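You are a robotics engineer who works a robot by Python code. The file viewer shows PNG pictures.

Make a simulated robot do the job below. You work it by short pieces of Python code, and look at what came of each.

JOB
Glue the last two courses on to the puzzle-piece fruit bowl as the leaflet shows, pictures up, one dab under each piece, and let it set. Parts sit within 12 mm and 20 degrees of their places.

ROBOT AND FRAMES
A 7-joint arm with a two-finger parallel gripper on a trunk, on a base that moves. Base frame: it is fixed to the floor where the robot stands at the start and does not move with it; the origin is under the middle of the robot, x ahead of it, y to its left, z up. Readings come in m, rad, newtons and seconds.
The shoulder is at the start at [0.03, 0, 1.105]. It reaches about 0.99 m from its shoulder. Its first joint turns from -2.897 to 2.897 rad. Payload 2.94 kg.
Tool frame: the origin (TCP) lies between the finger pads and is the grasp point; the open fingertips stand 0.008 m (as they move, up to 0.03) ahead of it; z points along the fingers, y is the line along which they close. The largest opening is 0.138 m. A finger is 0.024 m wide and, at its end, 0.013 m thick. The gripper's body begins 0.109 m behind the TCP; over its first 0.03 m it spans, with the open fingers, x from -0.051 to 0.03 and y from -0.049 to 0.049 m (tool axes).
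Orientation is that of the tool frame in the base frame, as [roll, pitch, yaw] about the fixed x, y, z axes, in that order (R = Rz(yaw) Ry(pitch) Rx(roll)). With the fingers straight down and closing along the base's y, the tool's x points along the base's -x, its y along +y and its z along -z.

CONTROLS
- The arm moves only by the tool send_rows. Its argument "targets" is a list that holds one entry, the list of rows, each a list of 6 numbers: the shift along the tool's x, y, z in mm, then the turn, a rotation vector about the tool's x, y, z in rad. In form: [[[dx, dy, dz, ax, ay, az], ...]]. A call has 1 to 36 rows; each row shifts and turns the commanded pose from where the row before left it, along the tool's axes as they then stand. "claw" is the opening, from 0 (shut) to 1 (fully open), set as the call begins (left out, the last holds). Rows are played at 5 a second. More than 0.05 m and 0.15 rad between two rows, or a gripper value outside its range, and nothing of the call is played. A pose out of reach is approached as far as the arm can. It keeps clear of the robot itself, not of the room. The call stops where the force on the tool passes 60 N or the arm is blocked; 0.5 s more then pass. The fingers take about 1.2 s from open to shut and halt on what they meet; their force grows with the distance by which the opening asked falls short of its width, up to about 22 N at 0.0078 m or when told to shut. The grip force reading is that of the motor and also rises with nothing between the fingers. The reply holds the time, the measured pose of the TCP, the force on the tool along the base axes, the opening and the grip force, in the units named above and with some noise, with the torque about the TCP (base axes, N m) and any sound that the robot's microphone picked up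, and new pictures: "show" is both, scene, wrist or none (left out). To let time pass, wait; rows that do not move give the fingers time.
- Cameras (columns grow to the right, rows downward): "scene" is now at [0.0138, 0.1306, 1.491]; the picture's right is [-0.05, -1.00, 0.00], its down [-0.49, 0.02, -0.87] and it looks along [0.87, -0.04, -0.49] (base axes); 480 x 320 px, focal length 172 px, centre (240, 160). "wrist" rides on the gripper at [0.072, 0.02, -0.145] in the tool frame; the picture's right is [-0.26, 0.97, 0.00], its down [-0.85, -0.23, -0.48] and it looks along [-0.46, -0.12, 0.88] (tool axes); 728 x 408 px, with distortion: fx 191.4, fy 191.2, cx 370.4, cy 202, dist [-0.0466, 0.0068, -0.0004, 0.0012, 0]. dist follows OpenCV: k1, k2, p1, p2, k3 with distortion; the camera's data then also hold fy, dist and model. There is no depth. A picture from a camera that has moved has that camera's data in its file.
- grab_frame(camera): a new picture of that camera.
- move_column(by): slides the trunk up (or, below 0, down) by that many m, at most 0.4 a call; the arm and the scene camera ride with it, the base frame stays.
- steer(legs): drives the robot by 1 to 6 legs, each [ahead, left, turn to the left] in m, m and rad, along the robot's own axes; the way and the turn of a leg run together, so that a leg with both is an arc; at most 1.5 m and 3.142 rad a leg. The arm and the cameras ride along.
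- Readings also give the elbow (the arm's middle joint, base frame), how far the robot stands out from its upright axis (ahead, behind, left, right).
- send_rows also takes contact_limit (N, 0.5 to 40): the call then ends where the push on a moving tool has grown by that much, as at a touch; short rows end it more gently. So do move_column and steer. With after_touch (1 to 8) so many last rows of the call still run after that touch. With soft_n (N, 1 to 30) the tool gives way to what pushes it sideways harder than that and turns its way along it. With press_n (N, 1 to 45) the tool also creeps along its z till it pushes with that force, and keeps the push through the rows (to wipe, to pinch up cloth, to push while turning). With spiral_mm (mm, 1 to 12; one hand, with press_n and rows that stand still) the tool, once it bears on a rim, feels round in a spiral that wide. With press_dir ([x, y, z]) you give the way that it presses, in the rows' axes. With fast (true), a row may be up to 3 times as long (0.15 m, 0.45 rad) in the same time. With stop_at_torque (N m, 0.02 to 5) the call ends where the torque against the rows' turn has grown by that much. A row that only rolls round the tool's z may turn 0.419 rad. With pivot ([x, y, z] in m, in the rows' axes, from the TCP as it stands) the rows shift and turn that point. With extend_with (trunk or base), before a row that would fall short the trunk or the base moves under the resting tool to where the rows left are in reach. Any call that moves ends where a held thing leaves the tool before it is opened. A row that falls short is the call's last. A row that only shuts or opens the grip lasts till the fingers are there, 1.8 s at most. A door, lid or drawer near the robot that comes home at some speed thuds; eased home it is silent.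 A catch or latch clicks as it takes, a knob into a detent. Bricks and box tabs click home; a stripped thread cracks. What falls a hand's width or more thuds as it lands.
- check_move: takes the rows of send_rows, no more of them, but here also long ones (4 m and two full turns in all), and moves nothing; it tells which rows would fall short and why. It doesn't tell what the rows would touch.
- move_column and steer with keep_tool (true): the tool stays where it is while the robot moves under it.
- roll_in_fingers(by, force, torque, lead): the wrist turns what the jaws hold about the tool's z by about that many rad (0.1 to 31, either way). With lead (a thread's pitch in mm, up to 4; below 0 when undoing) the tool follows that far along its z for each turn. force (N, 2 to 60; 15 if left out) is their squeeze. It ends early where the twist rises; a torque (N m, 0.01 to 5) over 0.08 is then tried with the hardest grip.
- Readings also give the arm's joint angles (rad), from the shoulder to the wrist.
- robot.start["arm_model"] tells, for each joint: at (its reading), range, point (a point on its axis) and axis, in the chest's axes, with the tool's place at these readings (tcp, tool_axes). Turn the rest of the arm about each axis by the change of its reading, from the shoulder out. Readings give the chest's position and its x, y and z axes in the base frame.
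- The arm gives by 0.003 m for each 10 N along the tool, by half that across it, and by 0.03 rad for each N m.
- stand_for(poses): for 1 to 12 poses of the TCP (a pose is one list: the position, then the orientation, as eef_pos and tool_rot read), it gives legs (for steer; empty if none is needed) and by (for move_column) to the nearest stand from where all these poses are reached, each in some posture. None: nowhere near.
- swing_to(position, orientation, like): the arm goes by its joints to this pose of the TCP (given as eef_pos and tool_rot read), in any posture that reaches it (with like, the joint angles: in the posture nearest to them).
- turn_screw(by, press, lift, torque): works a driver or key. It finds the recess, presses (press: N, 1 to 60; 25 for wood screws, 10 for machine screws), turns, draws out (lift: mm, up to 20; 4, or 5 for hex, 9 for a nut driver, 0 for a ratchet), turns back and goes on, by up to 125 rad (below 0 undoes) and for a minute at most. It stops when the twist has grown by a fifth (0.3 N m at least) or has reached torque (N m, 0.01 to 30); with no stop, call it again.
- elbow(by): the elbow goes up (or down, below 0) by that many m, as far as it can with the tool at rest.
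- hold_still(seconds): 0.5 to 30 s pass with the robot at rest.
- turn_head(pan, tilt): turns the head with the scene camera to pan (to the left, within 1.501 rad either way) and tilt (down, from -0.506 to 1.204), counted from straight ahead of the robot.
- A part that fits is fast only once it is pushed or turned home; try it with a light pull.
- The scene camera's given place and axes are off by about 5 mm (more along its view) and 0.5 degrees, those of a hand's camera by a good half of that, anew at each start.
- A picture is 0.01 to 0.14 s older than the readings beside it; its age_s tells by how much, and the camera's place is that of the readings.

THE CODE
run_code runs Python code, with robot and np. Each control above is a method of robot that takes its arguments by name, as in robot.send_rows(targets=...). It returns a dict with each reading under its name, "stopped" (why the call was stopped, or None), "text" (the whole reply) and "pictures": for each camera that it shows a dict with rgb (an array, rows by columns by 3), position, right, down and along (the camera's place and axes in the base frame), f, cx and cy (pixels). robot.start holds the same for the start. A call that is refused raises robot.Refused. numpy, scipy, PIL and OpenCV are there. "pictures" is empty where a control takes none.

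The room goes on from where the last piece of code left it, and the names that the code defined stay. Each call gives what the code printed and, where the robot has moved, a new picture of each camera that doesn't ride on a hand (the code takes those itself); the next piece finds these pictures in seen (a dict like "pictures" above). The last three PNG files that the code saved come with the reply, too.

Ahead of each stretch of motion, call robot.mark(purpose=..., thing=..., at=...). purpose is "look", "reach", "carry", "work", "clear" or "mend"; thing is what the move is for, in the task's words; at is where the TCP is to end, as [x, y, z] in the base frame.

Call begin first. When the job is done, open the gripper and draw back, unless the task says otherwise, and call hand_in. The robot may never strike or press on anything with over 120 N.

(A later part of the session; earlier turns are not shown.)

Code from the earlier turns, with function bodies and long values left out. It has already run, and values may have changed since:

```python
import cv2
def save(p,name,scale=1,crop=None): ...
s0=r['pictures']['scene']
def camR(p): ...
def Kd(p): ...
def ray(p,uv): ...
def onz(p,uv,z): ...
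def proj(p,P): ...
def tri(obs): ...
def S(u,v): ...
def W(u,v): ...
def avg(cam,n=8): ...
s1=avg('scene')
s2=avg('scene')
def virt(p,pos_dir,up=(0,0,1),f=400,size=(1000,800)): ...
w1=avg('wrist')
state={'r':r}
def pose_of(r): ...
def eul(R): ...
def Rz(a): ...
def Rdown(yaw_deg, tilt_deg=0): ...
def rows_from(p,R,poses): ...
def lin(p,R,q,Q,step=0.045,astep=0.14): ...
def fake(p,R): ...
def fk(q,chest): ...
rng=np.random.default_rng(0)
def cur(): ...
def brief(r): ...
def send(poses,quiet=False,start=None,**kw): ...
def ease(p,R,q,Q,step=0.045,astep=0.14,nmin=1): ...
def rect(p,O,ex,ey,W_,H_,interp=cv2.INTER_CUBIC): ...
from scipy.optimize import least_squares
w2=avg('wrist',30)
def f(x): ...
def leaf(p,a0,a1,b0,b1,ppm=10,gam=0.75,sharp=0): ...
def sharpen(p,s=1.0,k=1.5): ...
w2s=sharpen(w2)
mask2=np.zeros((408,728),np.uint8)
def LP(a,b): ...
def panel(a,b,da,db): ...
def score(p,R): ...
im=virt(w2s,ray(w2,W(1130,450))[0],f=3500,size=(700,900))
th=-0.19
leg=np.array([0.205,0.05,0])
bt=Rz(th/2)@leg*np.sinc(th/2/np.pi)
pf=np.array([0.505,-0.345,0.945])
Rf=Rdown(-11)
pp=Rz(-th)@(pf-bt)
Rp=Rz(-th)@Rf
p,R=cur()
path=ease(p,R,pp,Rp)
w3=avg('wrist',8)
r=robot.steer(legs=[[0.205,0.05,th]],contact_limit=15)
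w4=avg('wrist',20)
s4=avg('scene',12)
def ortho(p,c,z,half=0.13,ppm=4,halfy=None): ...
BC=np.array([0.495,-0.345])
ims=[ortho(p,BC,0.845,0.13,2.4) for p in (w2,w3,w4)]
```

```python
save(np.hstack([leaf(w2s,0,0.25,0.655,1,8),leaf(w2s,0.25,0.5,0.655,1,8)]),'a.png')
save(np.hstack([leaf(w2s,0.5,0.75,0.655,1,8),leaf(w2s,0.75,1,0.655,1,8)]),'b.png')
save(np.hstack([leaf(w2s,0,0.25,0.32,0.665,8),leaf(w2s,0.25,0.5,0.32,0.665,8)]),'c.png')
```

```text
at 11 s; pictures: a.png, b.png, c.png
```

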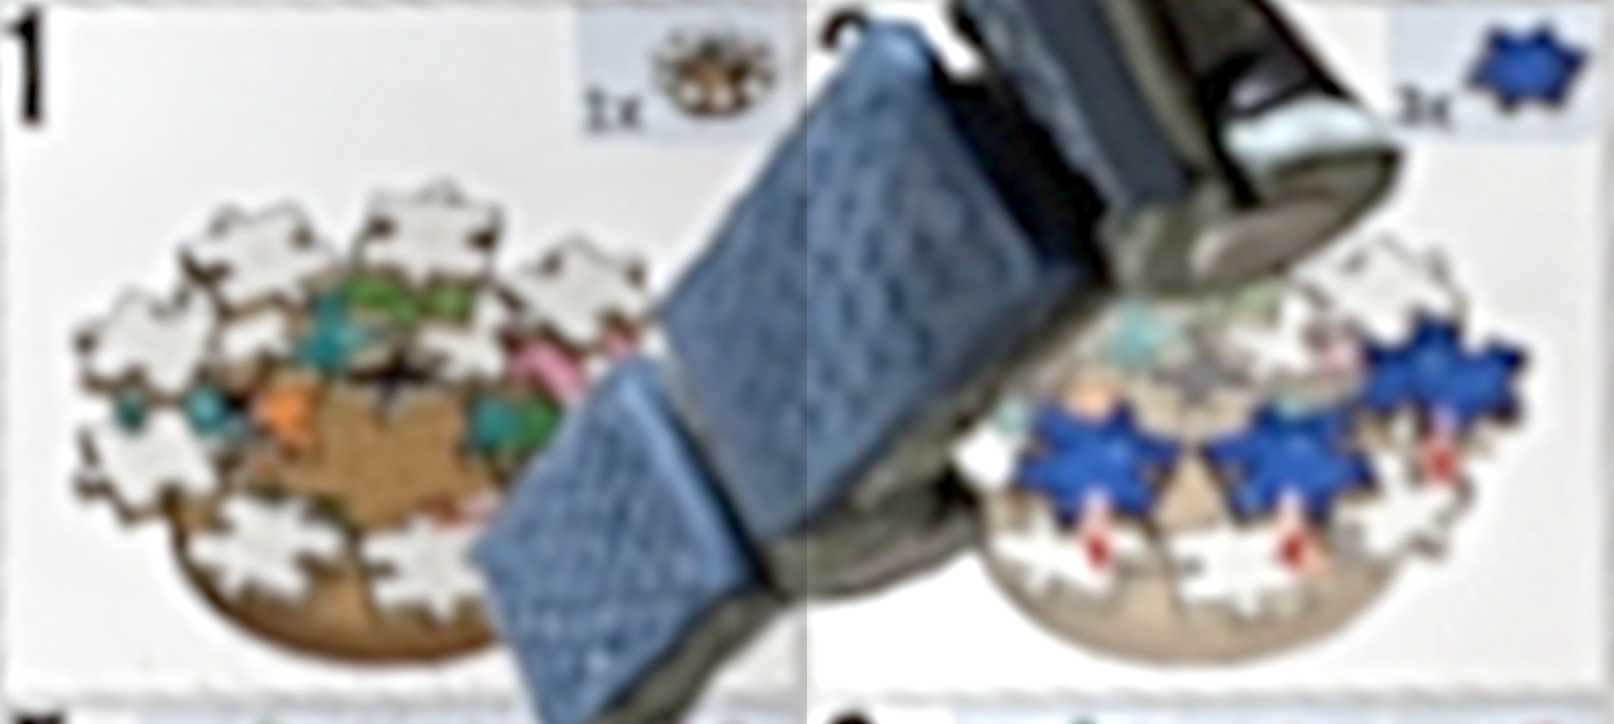

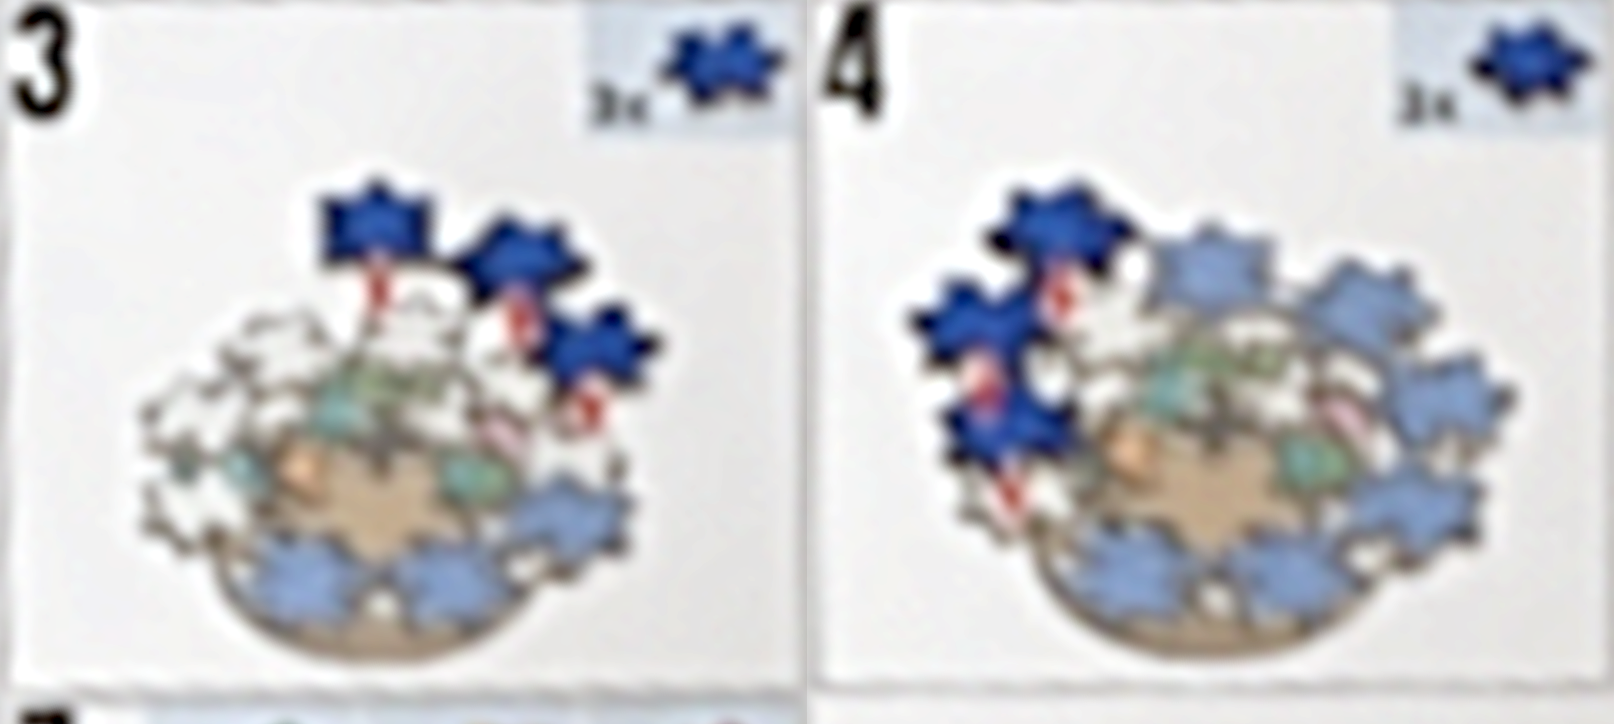

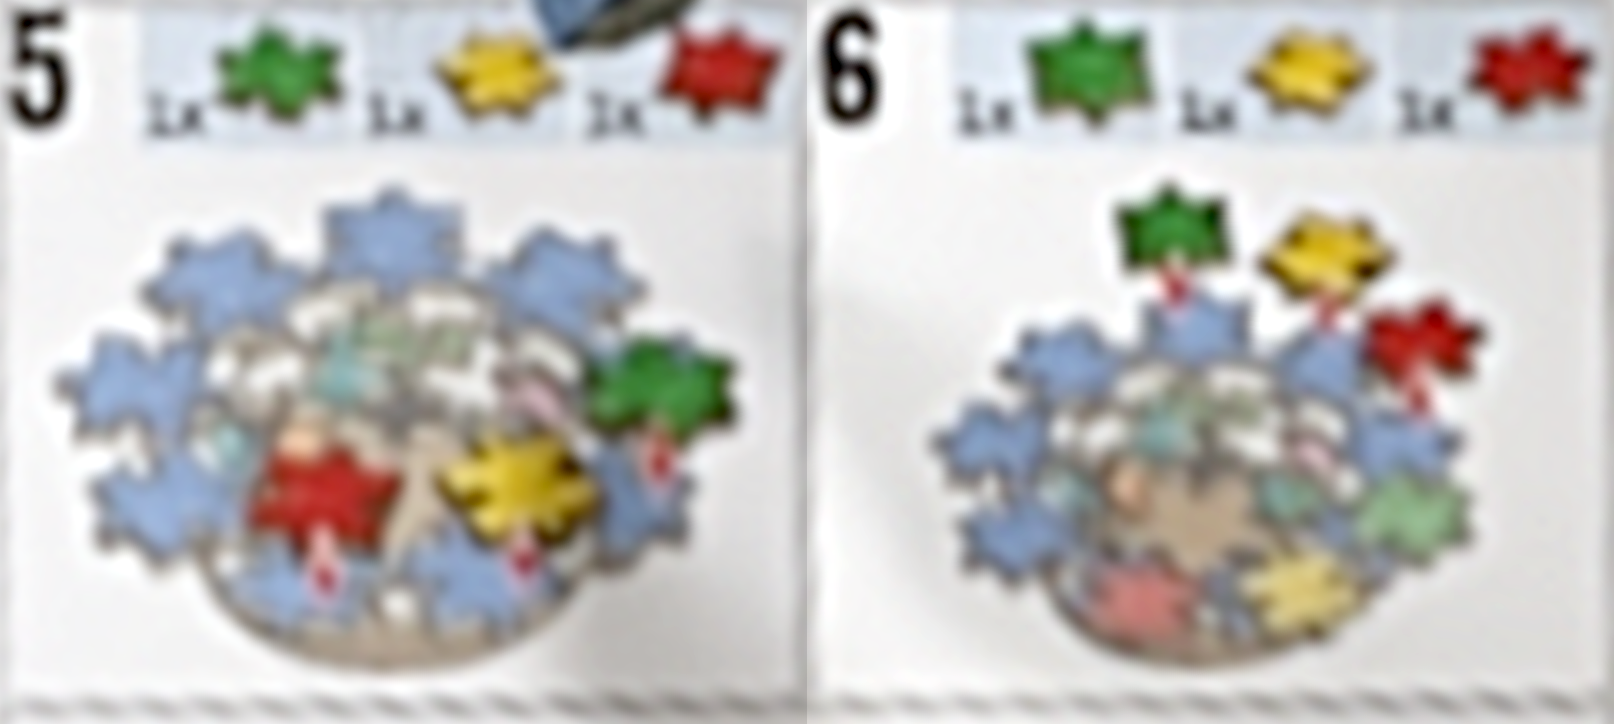

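```python
D={1:dict(w={0:(431,235),1:(257,255),2:(145,342),3:(148,463),4:(270,547),5:(437,565),8:(575,285)},d=(382,662)),
2:dict(w={8:(1382,285),5:(1245,565),6:(1405,520)},B={4:(1096,461),5:(1290,460),6:(1442,378)},d=(1190,662)),
3:dict(w={0:(420,330),1:(283,348),2:(197,415),3:(198,508)},b={4:(303,578),5:(455,580),6:(570,517)},B={7:(593,345),8:(520,257),0:(378,225)},d=(380,660)),
4:dict(b={4:(1128,572),5:(1290,572),6:(1413,507),7:(1442,403),8:(1365,302),0:(1212,272)},B={1:(1060,228),2:(975,323),3:(1010,425)},d=(1210,660)),
5:dict(b={0:(393,237),1:(222,282),2:(135,385),3:(165,505),4:(302,580),8:(562,280)},T={4:(325,495),5:(520,487),6:(660,388)},d=(392,668)),
6:dict(b={0:(1197,325),1:(1065,360),2:(995,443),3:(1020,537)},t={4:(1142,598),5:(1298,592),6:(1412,516)},T={7:(1420,340),8:(1325,254),0:(1172,232)},d=(1197,666)),
7:dict(t={0:(645,112),1:(390,192),2:(272,372),3:(345,553),4:(592,660),5:(880,640),6:(1085,503),7:(1100,307),8:(935,155)},d=(705,770))}
def f(x):
    el,aw,ab,at,Rb,Rt,t,lift,dd=x[:9];out=[]
    for i,(k,d) in enumerate(D.items()):
        s,x0,y0=x[9+3*i:12+3*i]
        for key,(R,a,z) in dict(w=(77.6,aw,0),b=(Rb,ab,t),B=(Rb,ab,t+lift),t=(Rt,at,2*t),T=(Rt,at,2*t+lift)).items():
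            for j,uv in d.get(key,{}).items():
                ph=np.radians(a+40*j);out+=[x0-s*R*np.sin(ph)-uv[0],y0-s*(R*np.cos(ph)*np.sin(np.radians(el))+z*np.cos(np.radians(el)))-uv[1]]
        out+=[(x0-d['d'][0])*.5,y0+s*dd-d['d'][1]]
    return np.array(out)
x0=[40,-10,0,5,86,94,6,35,80]+sum([[3,d['d'][0],400] for d in D.values()],[])
sol=least_squares(f,x0);J=sol.jac;sd=np.sqrt(np.diag(np.linalg.inv(J.T@J))*np.mean(sol.fun**2))
for n_,a,b in zip('el aw ab at Rb Rt t lift dd'.split(),sol.x,sd):print(n_,round(a,2),round(b,2))
print(sol.x[9::3],np.sqrt(np.mean(sol.fun**2)))
im=virt(sharpen(w3),ray(w3,W(1290,690))[0],f=4000,size=(700,900));save(im,'a.png')
save(ortho(sharpen(w4,1,1),(0.72,0.02),0.81,0.24,2.2,0.3),'b.png')
```

```text
el 41.46 0.18
aw -8.77 0.22
ab 0.07 0.16
at 6.08 0.13
Rb 85.92 0.68
Rt 96.69 1.05
t 6.45 0.67
lift 39.97 0.61
dd 78.57 0.64
[3.2922 3.3545 2.5309 2.7425 3.055  2.3955 4.388 ] 2.845191720754891
at 11 s; pictures: a.png, b.png
```

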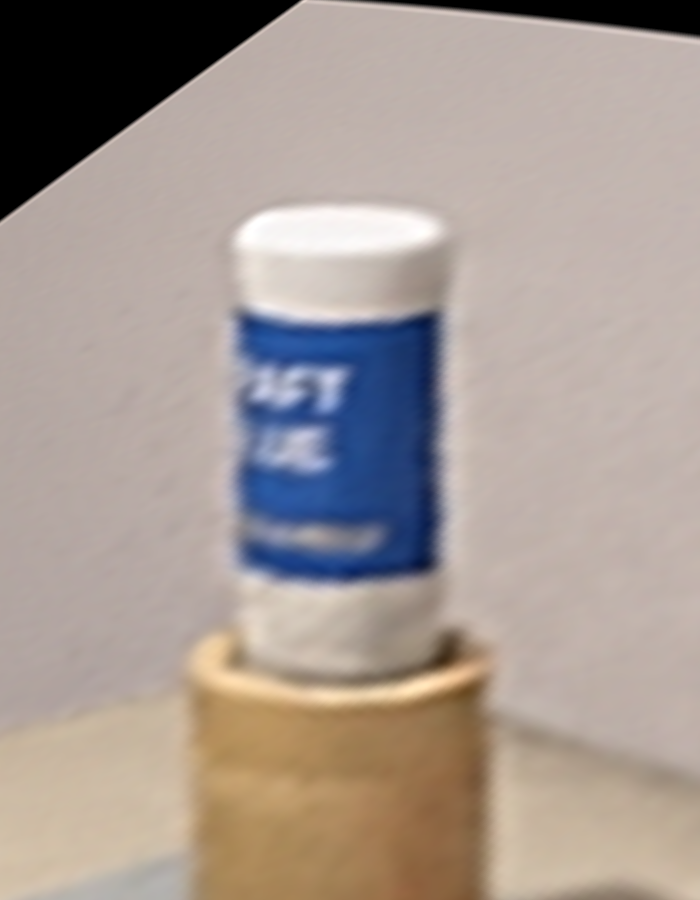

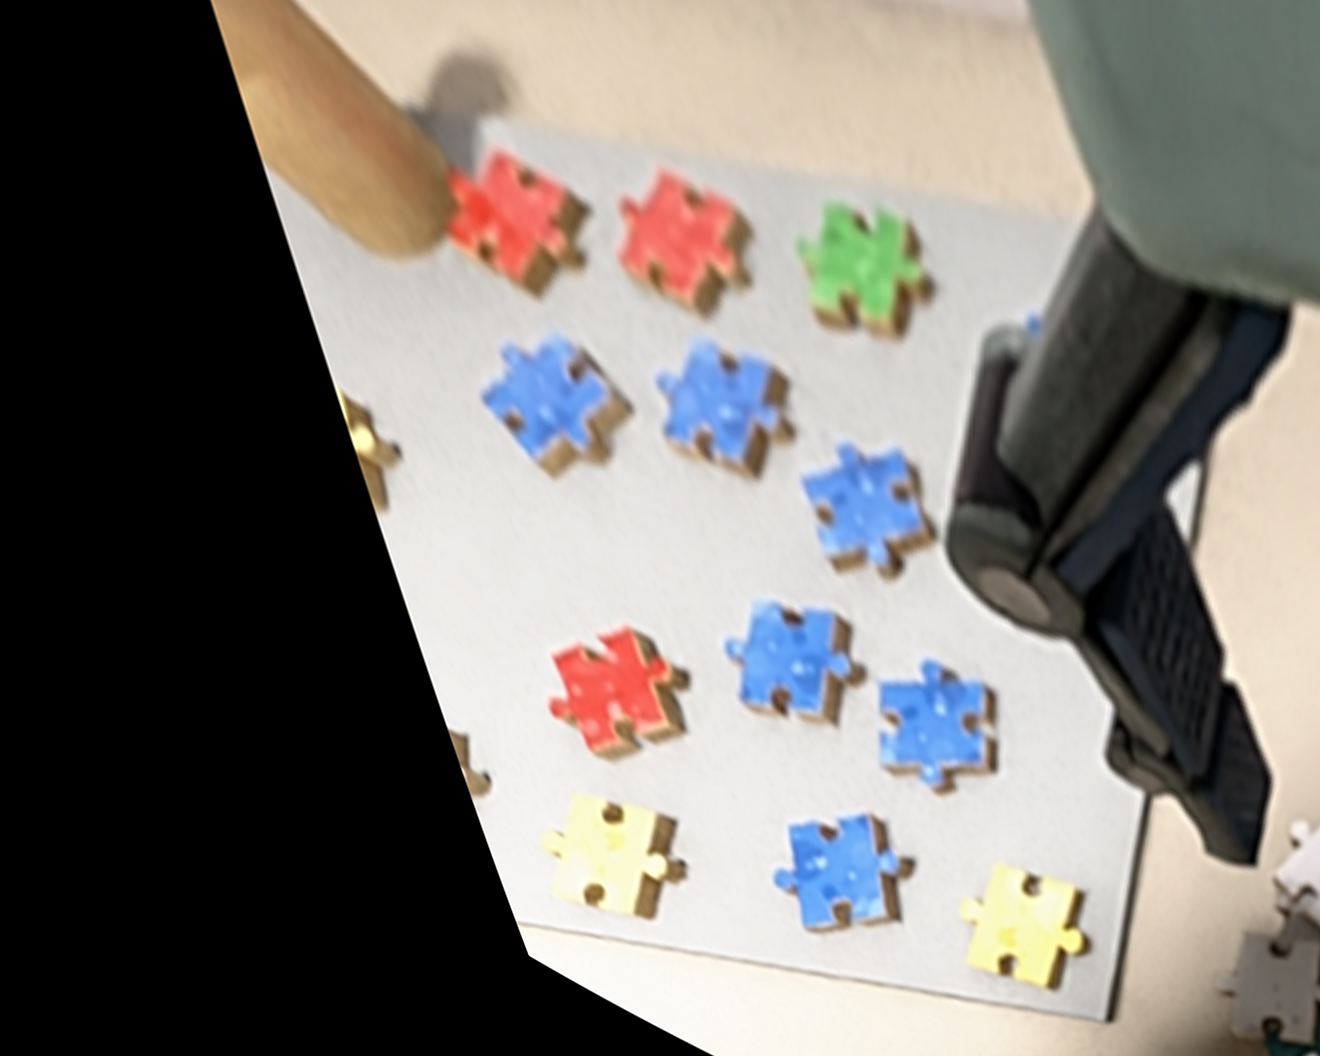

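```python
print('top',tri([(w2,W(1158,490)),(w3,W(1353,739)),(s4,(342/3-.5,571/3-.5)),(s2,(389/3-.5,451/3-.5))]))
GB=np.array([0.893,0.157]);un=np.array([0.981,-0.195,0]);vn=np.array([0.195,0.981,0])
SH=np.array([0.2098+0.0295,0.0307-0.0057,1.1047])
Lc=np.r_[GB,0.89]-0.0165*un
G3=np.array([Lc+a*vn+np.array([0,0,b]) for a in(-.015,.015) for b in(-.02,.04)])
GP=np.array([(x,y,z) for x in(-.015,.015) for y in(-.055,-.03,.03,.055) for z in(.03,-.02,-.08)]+[(x,y,z) for x in(-.055,0,.04) for y in(-.07,0,.07) for z in(-.109,-.15,-.2)]+[(.11,y,z) for y in(-.02,.06) for z in(-.12,-.19)])
res=[]
for i in range(120000):
    p=np.array([rng.uniform(.7,.93),rng.uniform(-0.02,0.3),rng.uniform(.86,1.0)]);yaw=rng.uniform(-70,70);t=rng.uniform(0,60)
    R=Rdown(yaw,t)
    if np.linalg.norm(p-0.272*R[:,2]-SH)>0.69: continue
    Q=p+GP@R.T
    if Q[:,2].min()<0.845: continue
    dd=np.hypot(np.maximum(np.linalg.norm(Q[:,:2]-GB,axis=1)-0.024,0),np.maximum(Q[:,2]-0.955,0))
    if dd.min()<0.03: continue
    c=fake(p,R);uv=proj(c,G3)
    if not((uv[:,0]>4)&(uv[:,0]<722)&(uv[:,1]>4)&(uv[:,1]<403)).all() or mask2[uv[:,1].astype(int),uv[:,0].astype(int)].any(): continue
    u0=proj(c,Lc);sv=np.linalg.svd(np.stack([proj(c,Lc+0.001*vn)-u0,proj(c,Lc+[0,0,.001])-u0],-1),compute_uv=False)
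    v=c['position']-Lc;az=np.degrees(np.arctan2(v@vn,-v@un))
    res.append((sv[1],sv[0],*p,yaw,t,az,*u0))
res=np.array(res)
for lim in(15,30,45):
    a=res[abs(res[:,7])<lim];print(a[np.argsort(-a[:,0])[:5]].round(2))
```

```text
top (array([0.8874, 0.1547, 0.9455]), [array([0.1, 0.9]), array([0.6, 1.8]), array([-0.6,  0.2]), array([0.6, 1.1])])
[[  2.31   3.71   0.83   0.04   0.89 -55.15  53.13  -3.42 602.06 119.99]
 [  2.27   3.38   0.84   0.04   0.89 -47.71  58.79  -8.   591.5  143.73]
 [  2.22   3.34   0.84   0.04   0.88 -51.31  52.36  -4.58 583.89 131.77]
 [  2.14   3.5    0.82   0.04   0.89 -54.8   52.81  -4.42 603.46 111.46]
 [  2.14   3.02   0.85   0.04   0.89 -43.14  58.12 -10.26 573.52 142.47]]
[[  2.31   3.71   0.83   0.04   0.89 -55.15  53.13  -3.42 602.06 119.99]
 [  2.27   3.38   0.84   0.04   0.89 -47.71  58.79  -8.   591.5  143.73]
 [  2.22   3.34   0.84   0.04   0.88 -51.31  52.36  -4.58 583.89 131.77]
 [  2.19   3.27   0.86   0.03   0.88 -38.56  52.3  -18.9  602.84 145.14]
 [  2.15   2.91   0.89   0.03   0.9  -26.87  56.34 -29.49 579.02  98.67]]
[[  2.31   3.71   0.83   0.04   0.89 -55.15  53.13  -3.42 602.06 119.99]
 [  2.27   3.38   0.84   0.04   0.89 -47.71  58.79  -8.   591.5  143.73]
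 [  2.22   3.34   0.84   0.04   0.88 -51.31  52.36  -4.58 583.89 131.77]
 [  2.19   3.27   0.86   0.03   0.88 -38.56  52.3  -18.9  602.84 145.14]
 [  2.15   2.91   0.89   0.03   0.9  -26.87  56.34 -29.49 579.02  98.67]]
at 11 s; pictures: none, as the robot has not moved
```

```python
robot.mark(purpose='reach',thing='glue bottle (reading its label on the way in)',at=[0.845,0.04,0.895])
p,R=cur();p1=np.array([0.72,0.0,0.965]);R1=Rdown(-22,12)
pA=np.array([0.845,0.04,0.895]);RA=Rdown(-45,54)
path=ease(p,R,p1,R1);path2=ease(p1,R1,pA,RA)
print(robot.check_move(targets=[rows_from(p,R,path+path2)])['text'])
r=send(path,claw=0.4)
w5=avg('wrist',20);save(w5,'a.png',2)
save(ortho(sharpen(w5,1,1),(0.72,0.02),0.81,0.24,2.2,0.3),'b.png')
print(r['text'])
```

```text
every row is in reach
t 13.5 pos [0.7216 0.0017 0.9647] rot [-3.137  0.21   2.756] F [-0.8, 0.0, 0.1] gap 0.0556 grip 0.0   []
time_s: 13.5
eef_pos: [0.7216, 0.0017, 0.9647]
tool_rot: [-3.137, 0.21, 2.756]
ft_force: [-0.8, 0.0, 0.1]
moment: [0.01, 0.0, -0.01]
finger_gap: 0.0556
grip_force: 0.0
joint angles: [-0.963, 0.482, -0.953, 1.976, 0.494, 0.724, -0.047]
elbow: [0.3903, 0.1335, 1.4161]
joints allow a turn about the tool's z of: [3.491, -4.189]
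trunk travel left (down, up): [-0.325, 0.129]
robot x, y, heading: [0.2104, 0.0289, -0.185]
stands out: [0.536, 0.283, 0.283, 0.283]
chest position: [0.2095, 0.0306, 1.1047]
chest axes: [[0.9821, -0.1886, 0.0], [0.1886, 0.9821, 0.0001], [0.0, -0.0001, 1.0]]
head pan, tilt: [-0.599, 0.7]
at 13 s; pictures: scene, a.png, b.png
```

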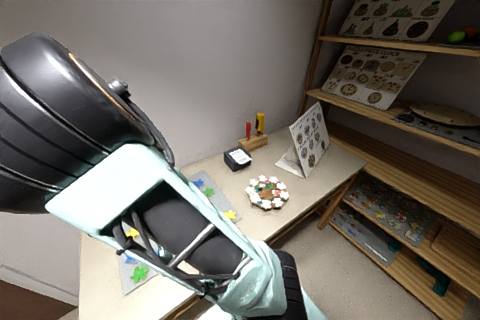

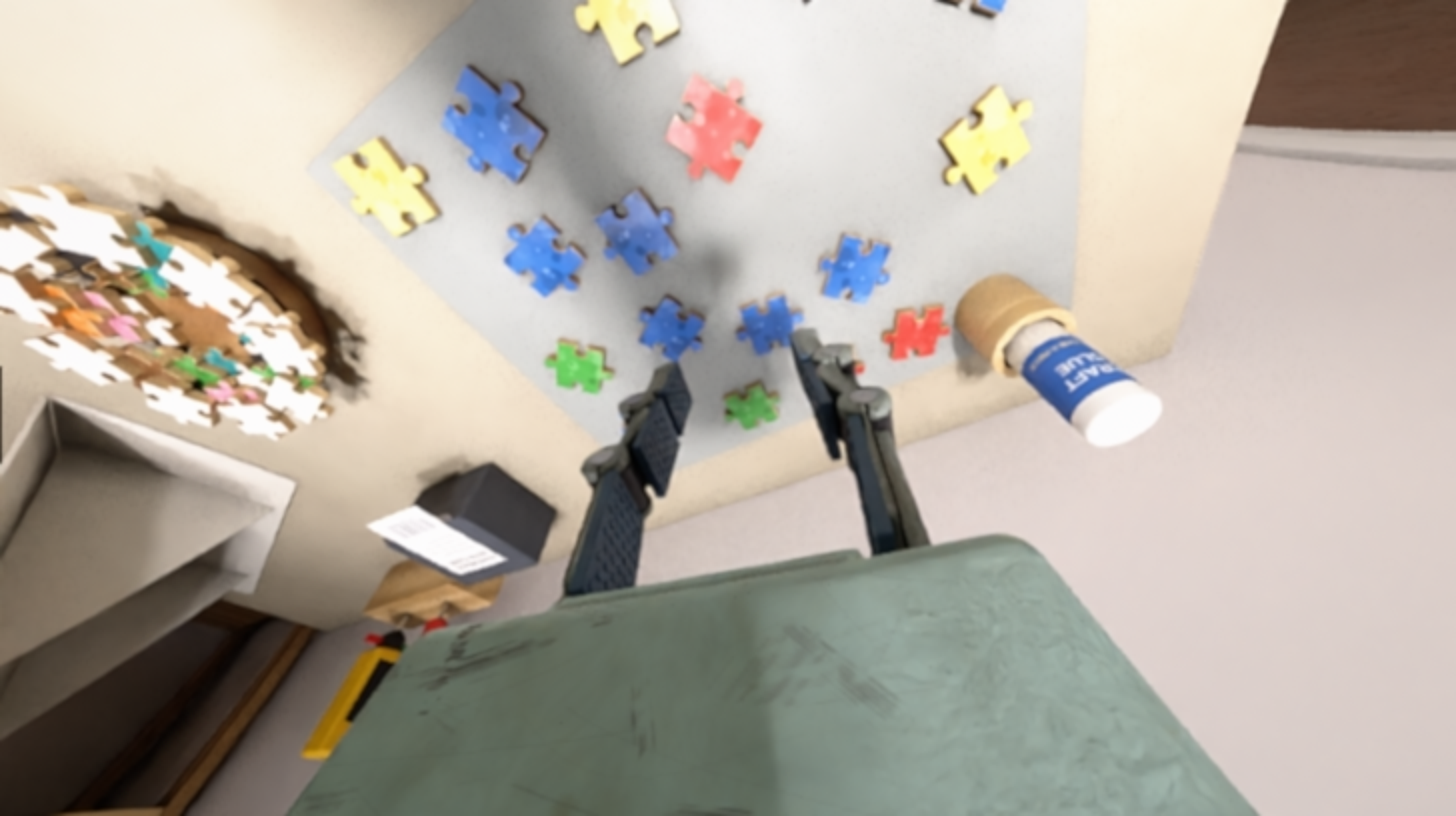

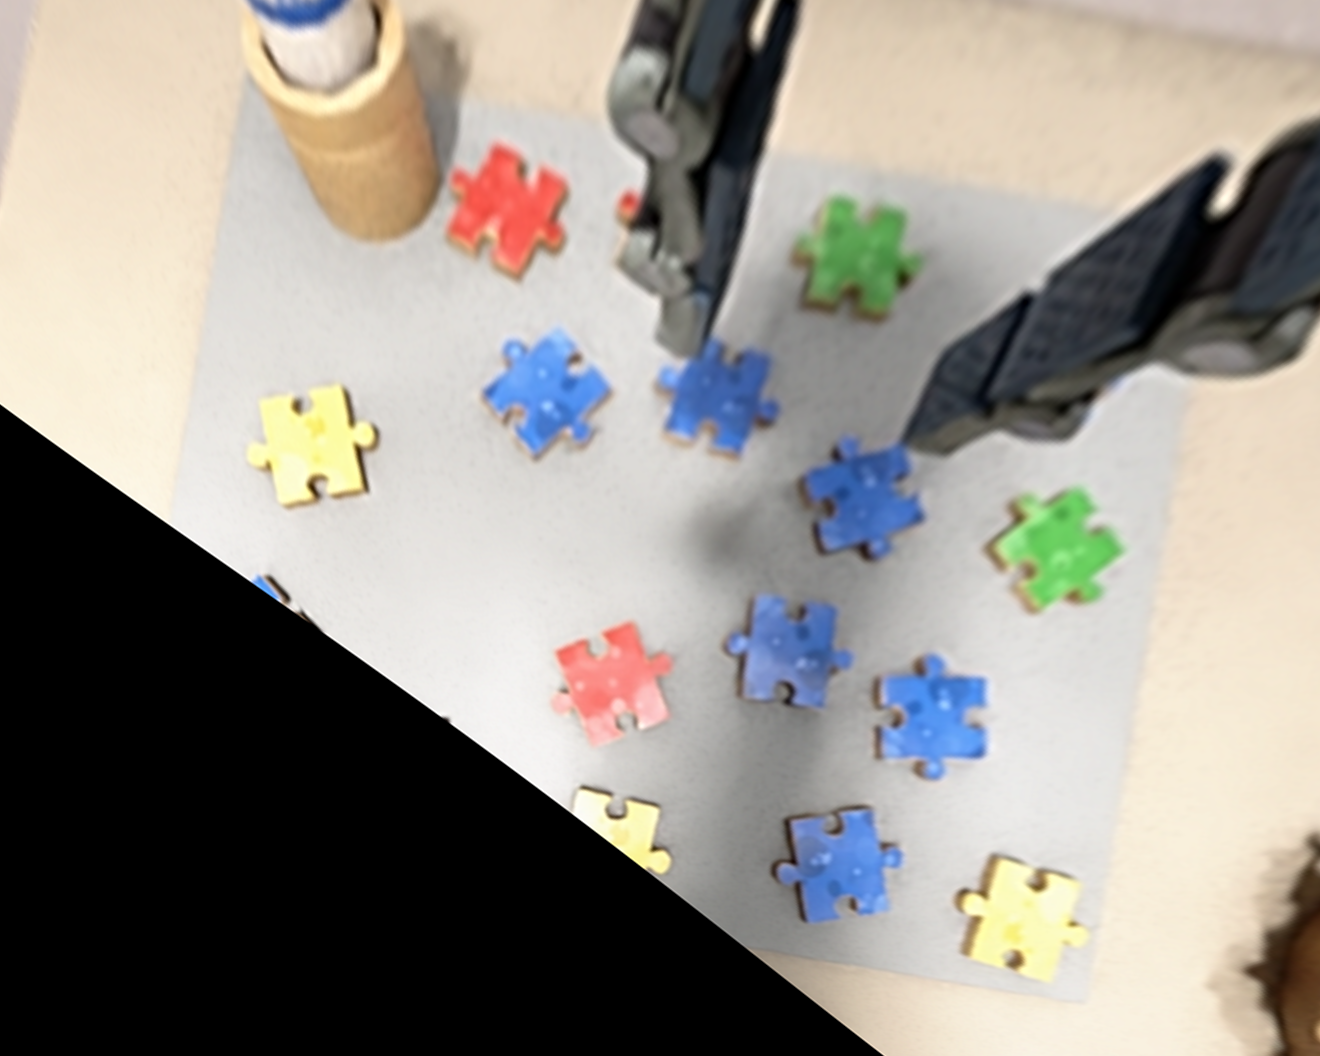

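```python
s5=avg('scene',12)
r=send(ease(*cur(),pA,RA))
w6=avg('wrist',30);save(w6,'a.png',2)
im=virt(sharpen(w6,1,1),np.r_[GB,0.9]-w6['position'],f=1100,size=(800,1000));save(im,'b.png')
```

```text
t 15.3 pos [0.8454 0.0382 0.8954] rot [3.14  0.938 2.35 ] F [-0.5, -0.3, -0.9] gap 0.0556 grip 0.0   []
at 15 s; pictures: scene, a.png, b.png
```

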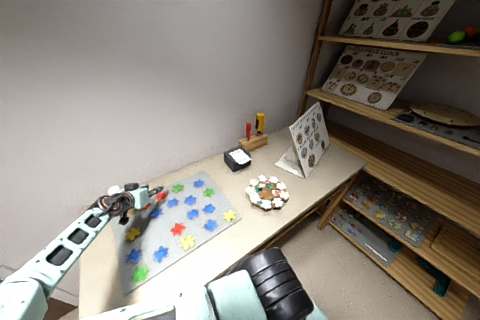

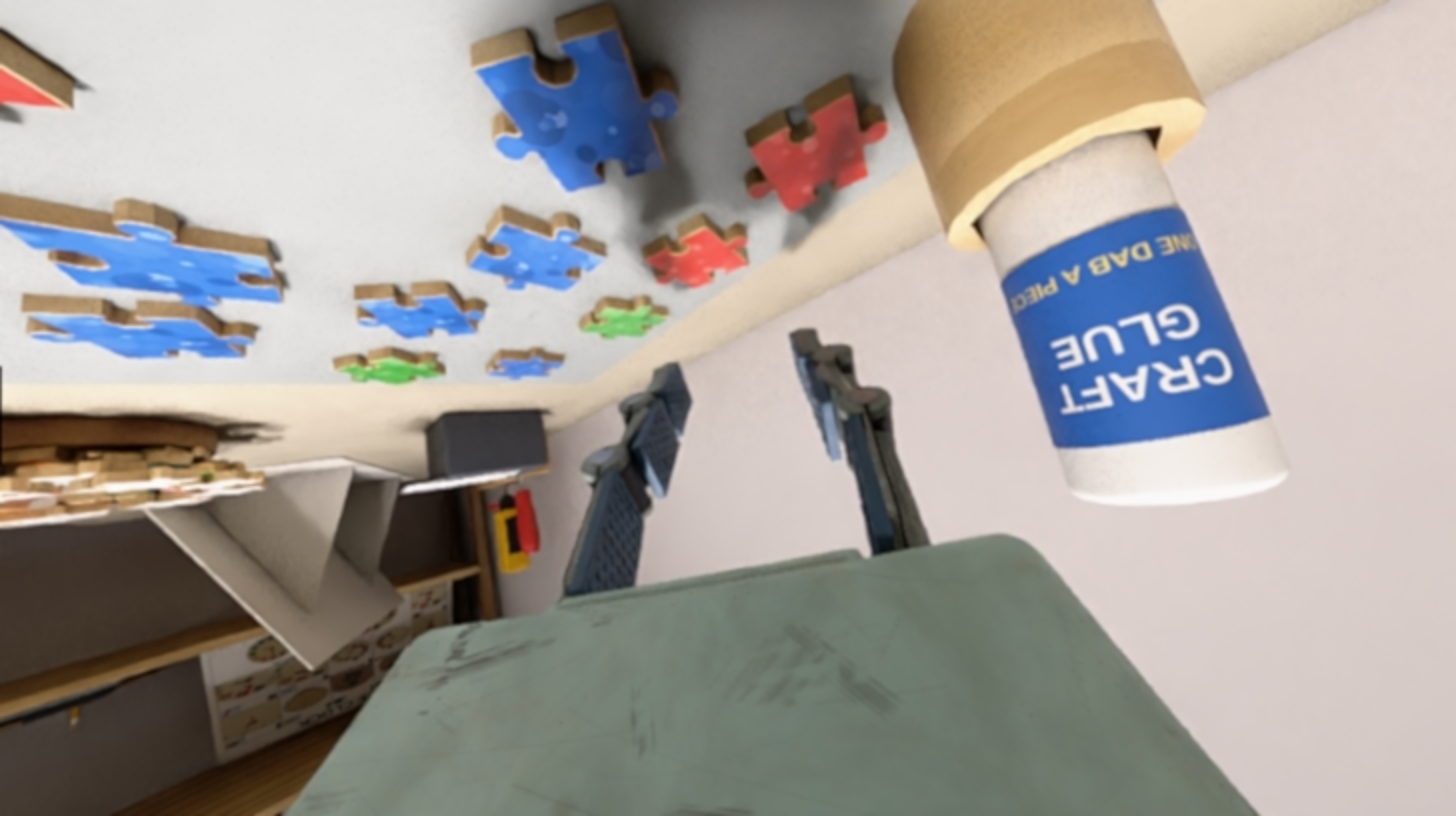

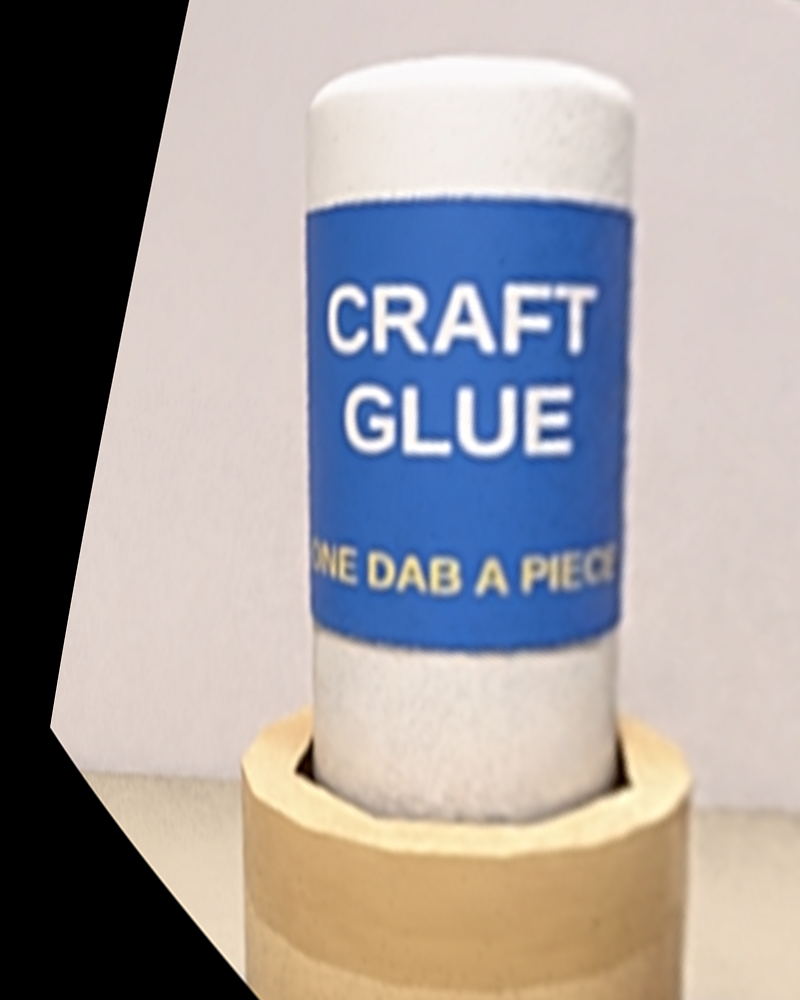

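```python
def sdf_piece(X,Y,sh):
    W_,L_,tc,tr,sc,sr=sh   # X along tabs, Y across sockets (mm)
    ax,ay=np.abs(X),np.abs(Y)
    def box(x,y,hx,hy):
        dx,dy=np.abs(x)-hx,np.abs(y)-hy
        return np.hypot(np.maximum(dx,0),np.maximum(dy,0))+np.minimum(np.maximum(dx,dy),0)
    d=box(X,Y,L_/2,W_/2)
    d=np.minimum(d,np.hypot(ax-tc,ay)-tr);d=np.minimum(d,box(X,Y,tc,tr*0.62))
    s=np.minimum(np.hypot(ax,ay-sc)-sr,box(ax,ay-W_/2,sr*0.62,W_/2-sc))
    return np.maximum(d,-s)
def chan(im,col):
    a=im.astype(np.float32);R_,G_,B_=a[...,0],a[...,1],a[...,2]
    if col=='b': return (B_-R_)/(B_+25)
    if col=='g': return (G_-R_)/(G_+25)
    if col=='r': return (R_-G_)/(R_+25)-np.abs(G_-B_)/(R_+25)
    if col=='y': return (G_-B_)/255-1.2*np.abs(R_-G_)/255+0.0*G_/255
    if col=='w': return (np.minimum(np.minimum(R_,G_),B_)-2*(np.maximum(np.maximum(R_,G_),B_)-np.minimum(np.minimum(R_,G_),B_)))/255
from scipy.special import erf
def fitpiece(p,xy,th,z,col,sh,free=False,half=0.038,ppm=2,band=4.0,ret=False):
    im=ortho(p,xy,z,half,ppm);n=im.shape[0];c=chan(im,col)
    g=half*1000-(np.arange(n)+.5)/ppm;X,Y=np.meshgrid(g,g,indexing='ij')
    valid=im.sum(-1)>0
    def sd(x,s):
        ca,sa=np.cos(x[2]),np.sin(x[2]);u=(X-x[0])*ca+(Y-x[1])*sa;v=-(X-x[0])*sa+(Y-x[1])*ca
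        return sdf_piece(u,v,s)
    if th is None:
        best=None
        for t in np.radians(np.arange(0,180,6)):
            T=(sd([0,0,t],sh)<0).astype(np.float32);T-=T.mean()
            cc=cv2.filter2D(c-c.mean(),-1,T,borderType=cv2.BORDER_CONSTANT)
            m=n//2-9*ppm;sub=cc[m:n-m,m:n-m];i,j=np.unravel_index(sub.argmax(),sub.shape)
            if best is None or sub.max()>best[0]: best=(sub.max(),g[m+i],g[m+j],t)
        x=np.array(best[1:])
    else: x=np.array([0,0,th])
    x=np.r_[x,1.2,sh] if free else np.r_[x,1.2]
    for it in range(2):
        m=(np.abs(sd(x,x[4:] if free else sh))<band)&valid
        def f(x):
            t=0.5-0.5*erf(sd(x,x[4:] if free else sh)[m]/(abs(x[3])*1.414));A=np.c_[t,np.ones_like(t)]
            k=np.linalg.lstsq(A,c[m],rcond=None)[0];return (A@k-c[m])/abs(k[0])
        s=least_squares(f,x,loss='soft_l1',f_scale=0.15,diff_step=None,x_scale=np.r_[1,1,.03,1,np.ones(len(x)-4)],max_nfev=25);x=s.x
    out=dict(xy=np.array(xy[:2])+x[:2]/1000,th=x[2],blur=x[3],sh=x[4:],rms=np.sqrt(np.mean(s.fun**2)),z=z)
    return out
def O2(u,v): return np.array([0.96-v/2200,0.32-u/2200])
PC={'b1':('b',O2(838,865)),'b2':('b',O2(932,717)),'b3':('b',O2(790,650)),'b4':('b',O2(862,497)),'b5':('b',O2(717,397)),'b6':('b',O2(546,392)),
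'r1':('r',O2(612,683)),'r2':('r',O2(507,208)),'r3':('r',O2(680,232)),'g1':('g',O2(1058,548)),'g2':('g',O2(857,255)),'y1':('y',O2(1023,918)),'y2':('y',O2(610,850)),'y3':('y',O2(312,446))}
for k,(c,uv) in {'b7':('b',(596,549)),'b8':('b',(482,761)),'b9':('b',(401,767)),'g3':('g',(419,821))}.items(): PC[k]=(c,onz(s4,(uv[0]/3-.5,uv[1]/3-.5),0.81)[:2])
sh0=[48,39,24,4.8,19,4.8]
for k in ['b1','b2','b3','b6','r1','g1','y1','y3']:
    o=fitpiece(w5,PC[k][1],None,0.81,PC[k][0],sh0,free=True);print(k,o['xy'],np.degrees(o['th']).round(1),o['sh'].round(1),o['blur'].round(2),o['rms'].round(2))
WC=[(555,240),(337,338),(233,552),(290,783),(484,923),(722,908),(893,741),(919,505),(785,307)]
WXY=[np.array([0.495+0.13-v/4500,-0.345+0.13-u/4500]) for u,v in WC]
for k in (0,1,3,5,6,7,8):
    o=fitpiece(w4,WXY[k],np.radians(4+40*k),0.845,'w',[41,33,21,4,16,4],free=True,band=3);print(k,o['xy'],(np.degrees(o['th'])-40*k).round(1),o['sh'].round(1),o['blur'].round(2),o['rms'].round(2))
save(np.hstack([ortho(p,BC,0.845,0.13,3) for p in (w4,w5)]),'a.png')
save(np.hstack([ortho(w6,PC['b6'][1],0.81,0.04,9),ortho(w5,PC['b6'][1],0.81,0.04,9)]),'b.png')
```

```text
b1 [ 0.5659 -0.0626] 99.5 [46.5 37.1 24.1  4.3 19.1  5.4] 244774.22 0.0
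b2 [ 0.6341 -0.1056] -0.4 [46.9 38.4 24.   4.7 19.5  5.3] 212986.99 0.0
b3 [ 0.6646 -0.0398] 81.7 [38.2 28.4 23.9  0.6 19.3  9.9] 118952.97 0.0
b6 [0.7829 0.0715] 40.4 [40.7 32.3 23.9  1.7 20.   8.5] 281366.65 0.0
r1 [0.6496 0.0416] 112.1 [47.4 38.7 24.1  4.8 18.4  5.2] 588229.98 0.0
g1 [ 0.7113 -0.1628] 34.5 [43.4 35.5 24.1  2.9 20.7  7. ] 443987.39 0.0
y1 [ 0.5416 -0.1457] 73.2 [46.4 38.4 24.3  4.8 19.   5. ] 82620.8 0.0
y3 [0.7583 0.1784] 101.8 [42.5 33.2 23.9  2.7 20.   8.1] 87278.13 0.0
0 [ 0.5725 -0.3385] 4.4 [39.4 30.8 20.4  2.8 16.6  5.8] 90640.07 0.0
1 [ 0.551  -0.2898] 3.7 [39.  31.2 20.9  2.9 15.9  4.7] 395303.81 0.0
3 [ 0.4503 -0.28  ] 4.2 [42.6 34.9 20.7  5.2 16.   3.5] 571509.8 0.0
5 [ 0.4218 -0.3754] 4.7 [45.8 36.6 21.3  5.9 16.2  3. ] 405587.43 0.0
6 [ 0.4594 -0.4143] 4.6 [42.7 35.9 20.8  6.  15.9  3.1] 68202.25 0.0
7 [ 0.5131 -0.4204] 3.5 [39.  31.2 20.1  3.5 16.5  5.4] 99818.87 0.0
8 [ 0.5579 -0.3902] 2.5 [38.9 29.2 20.2  2.4 16.4  5.9] 112839.14 0.0
at 15 s; pictures: a.png, b.png
```

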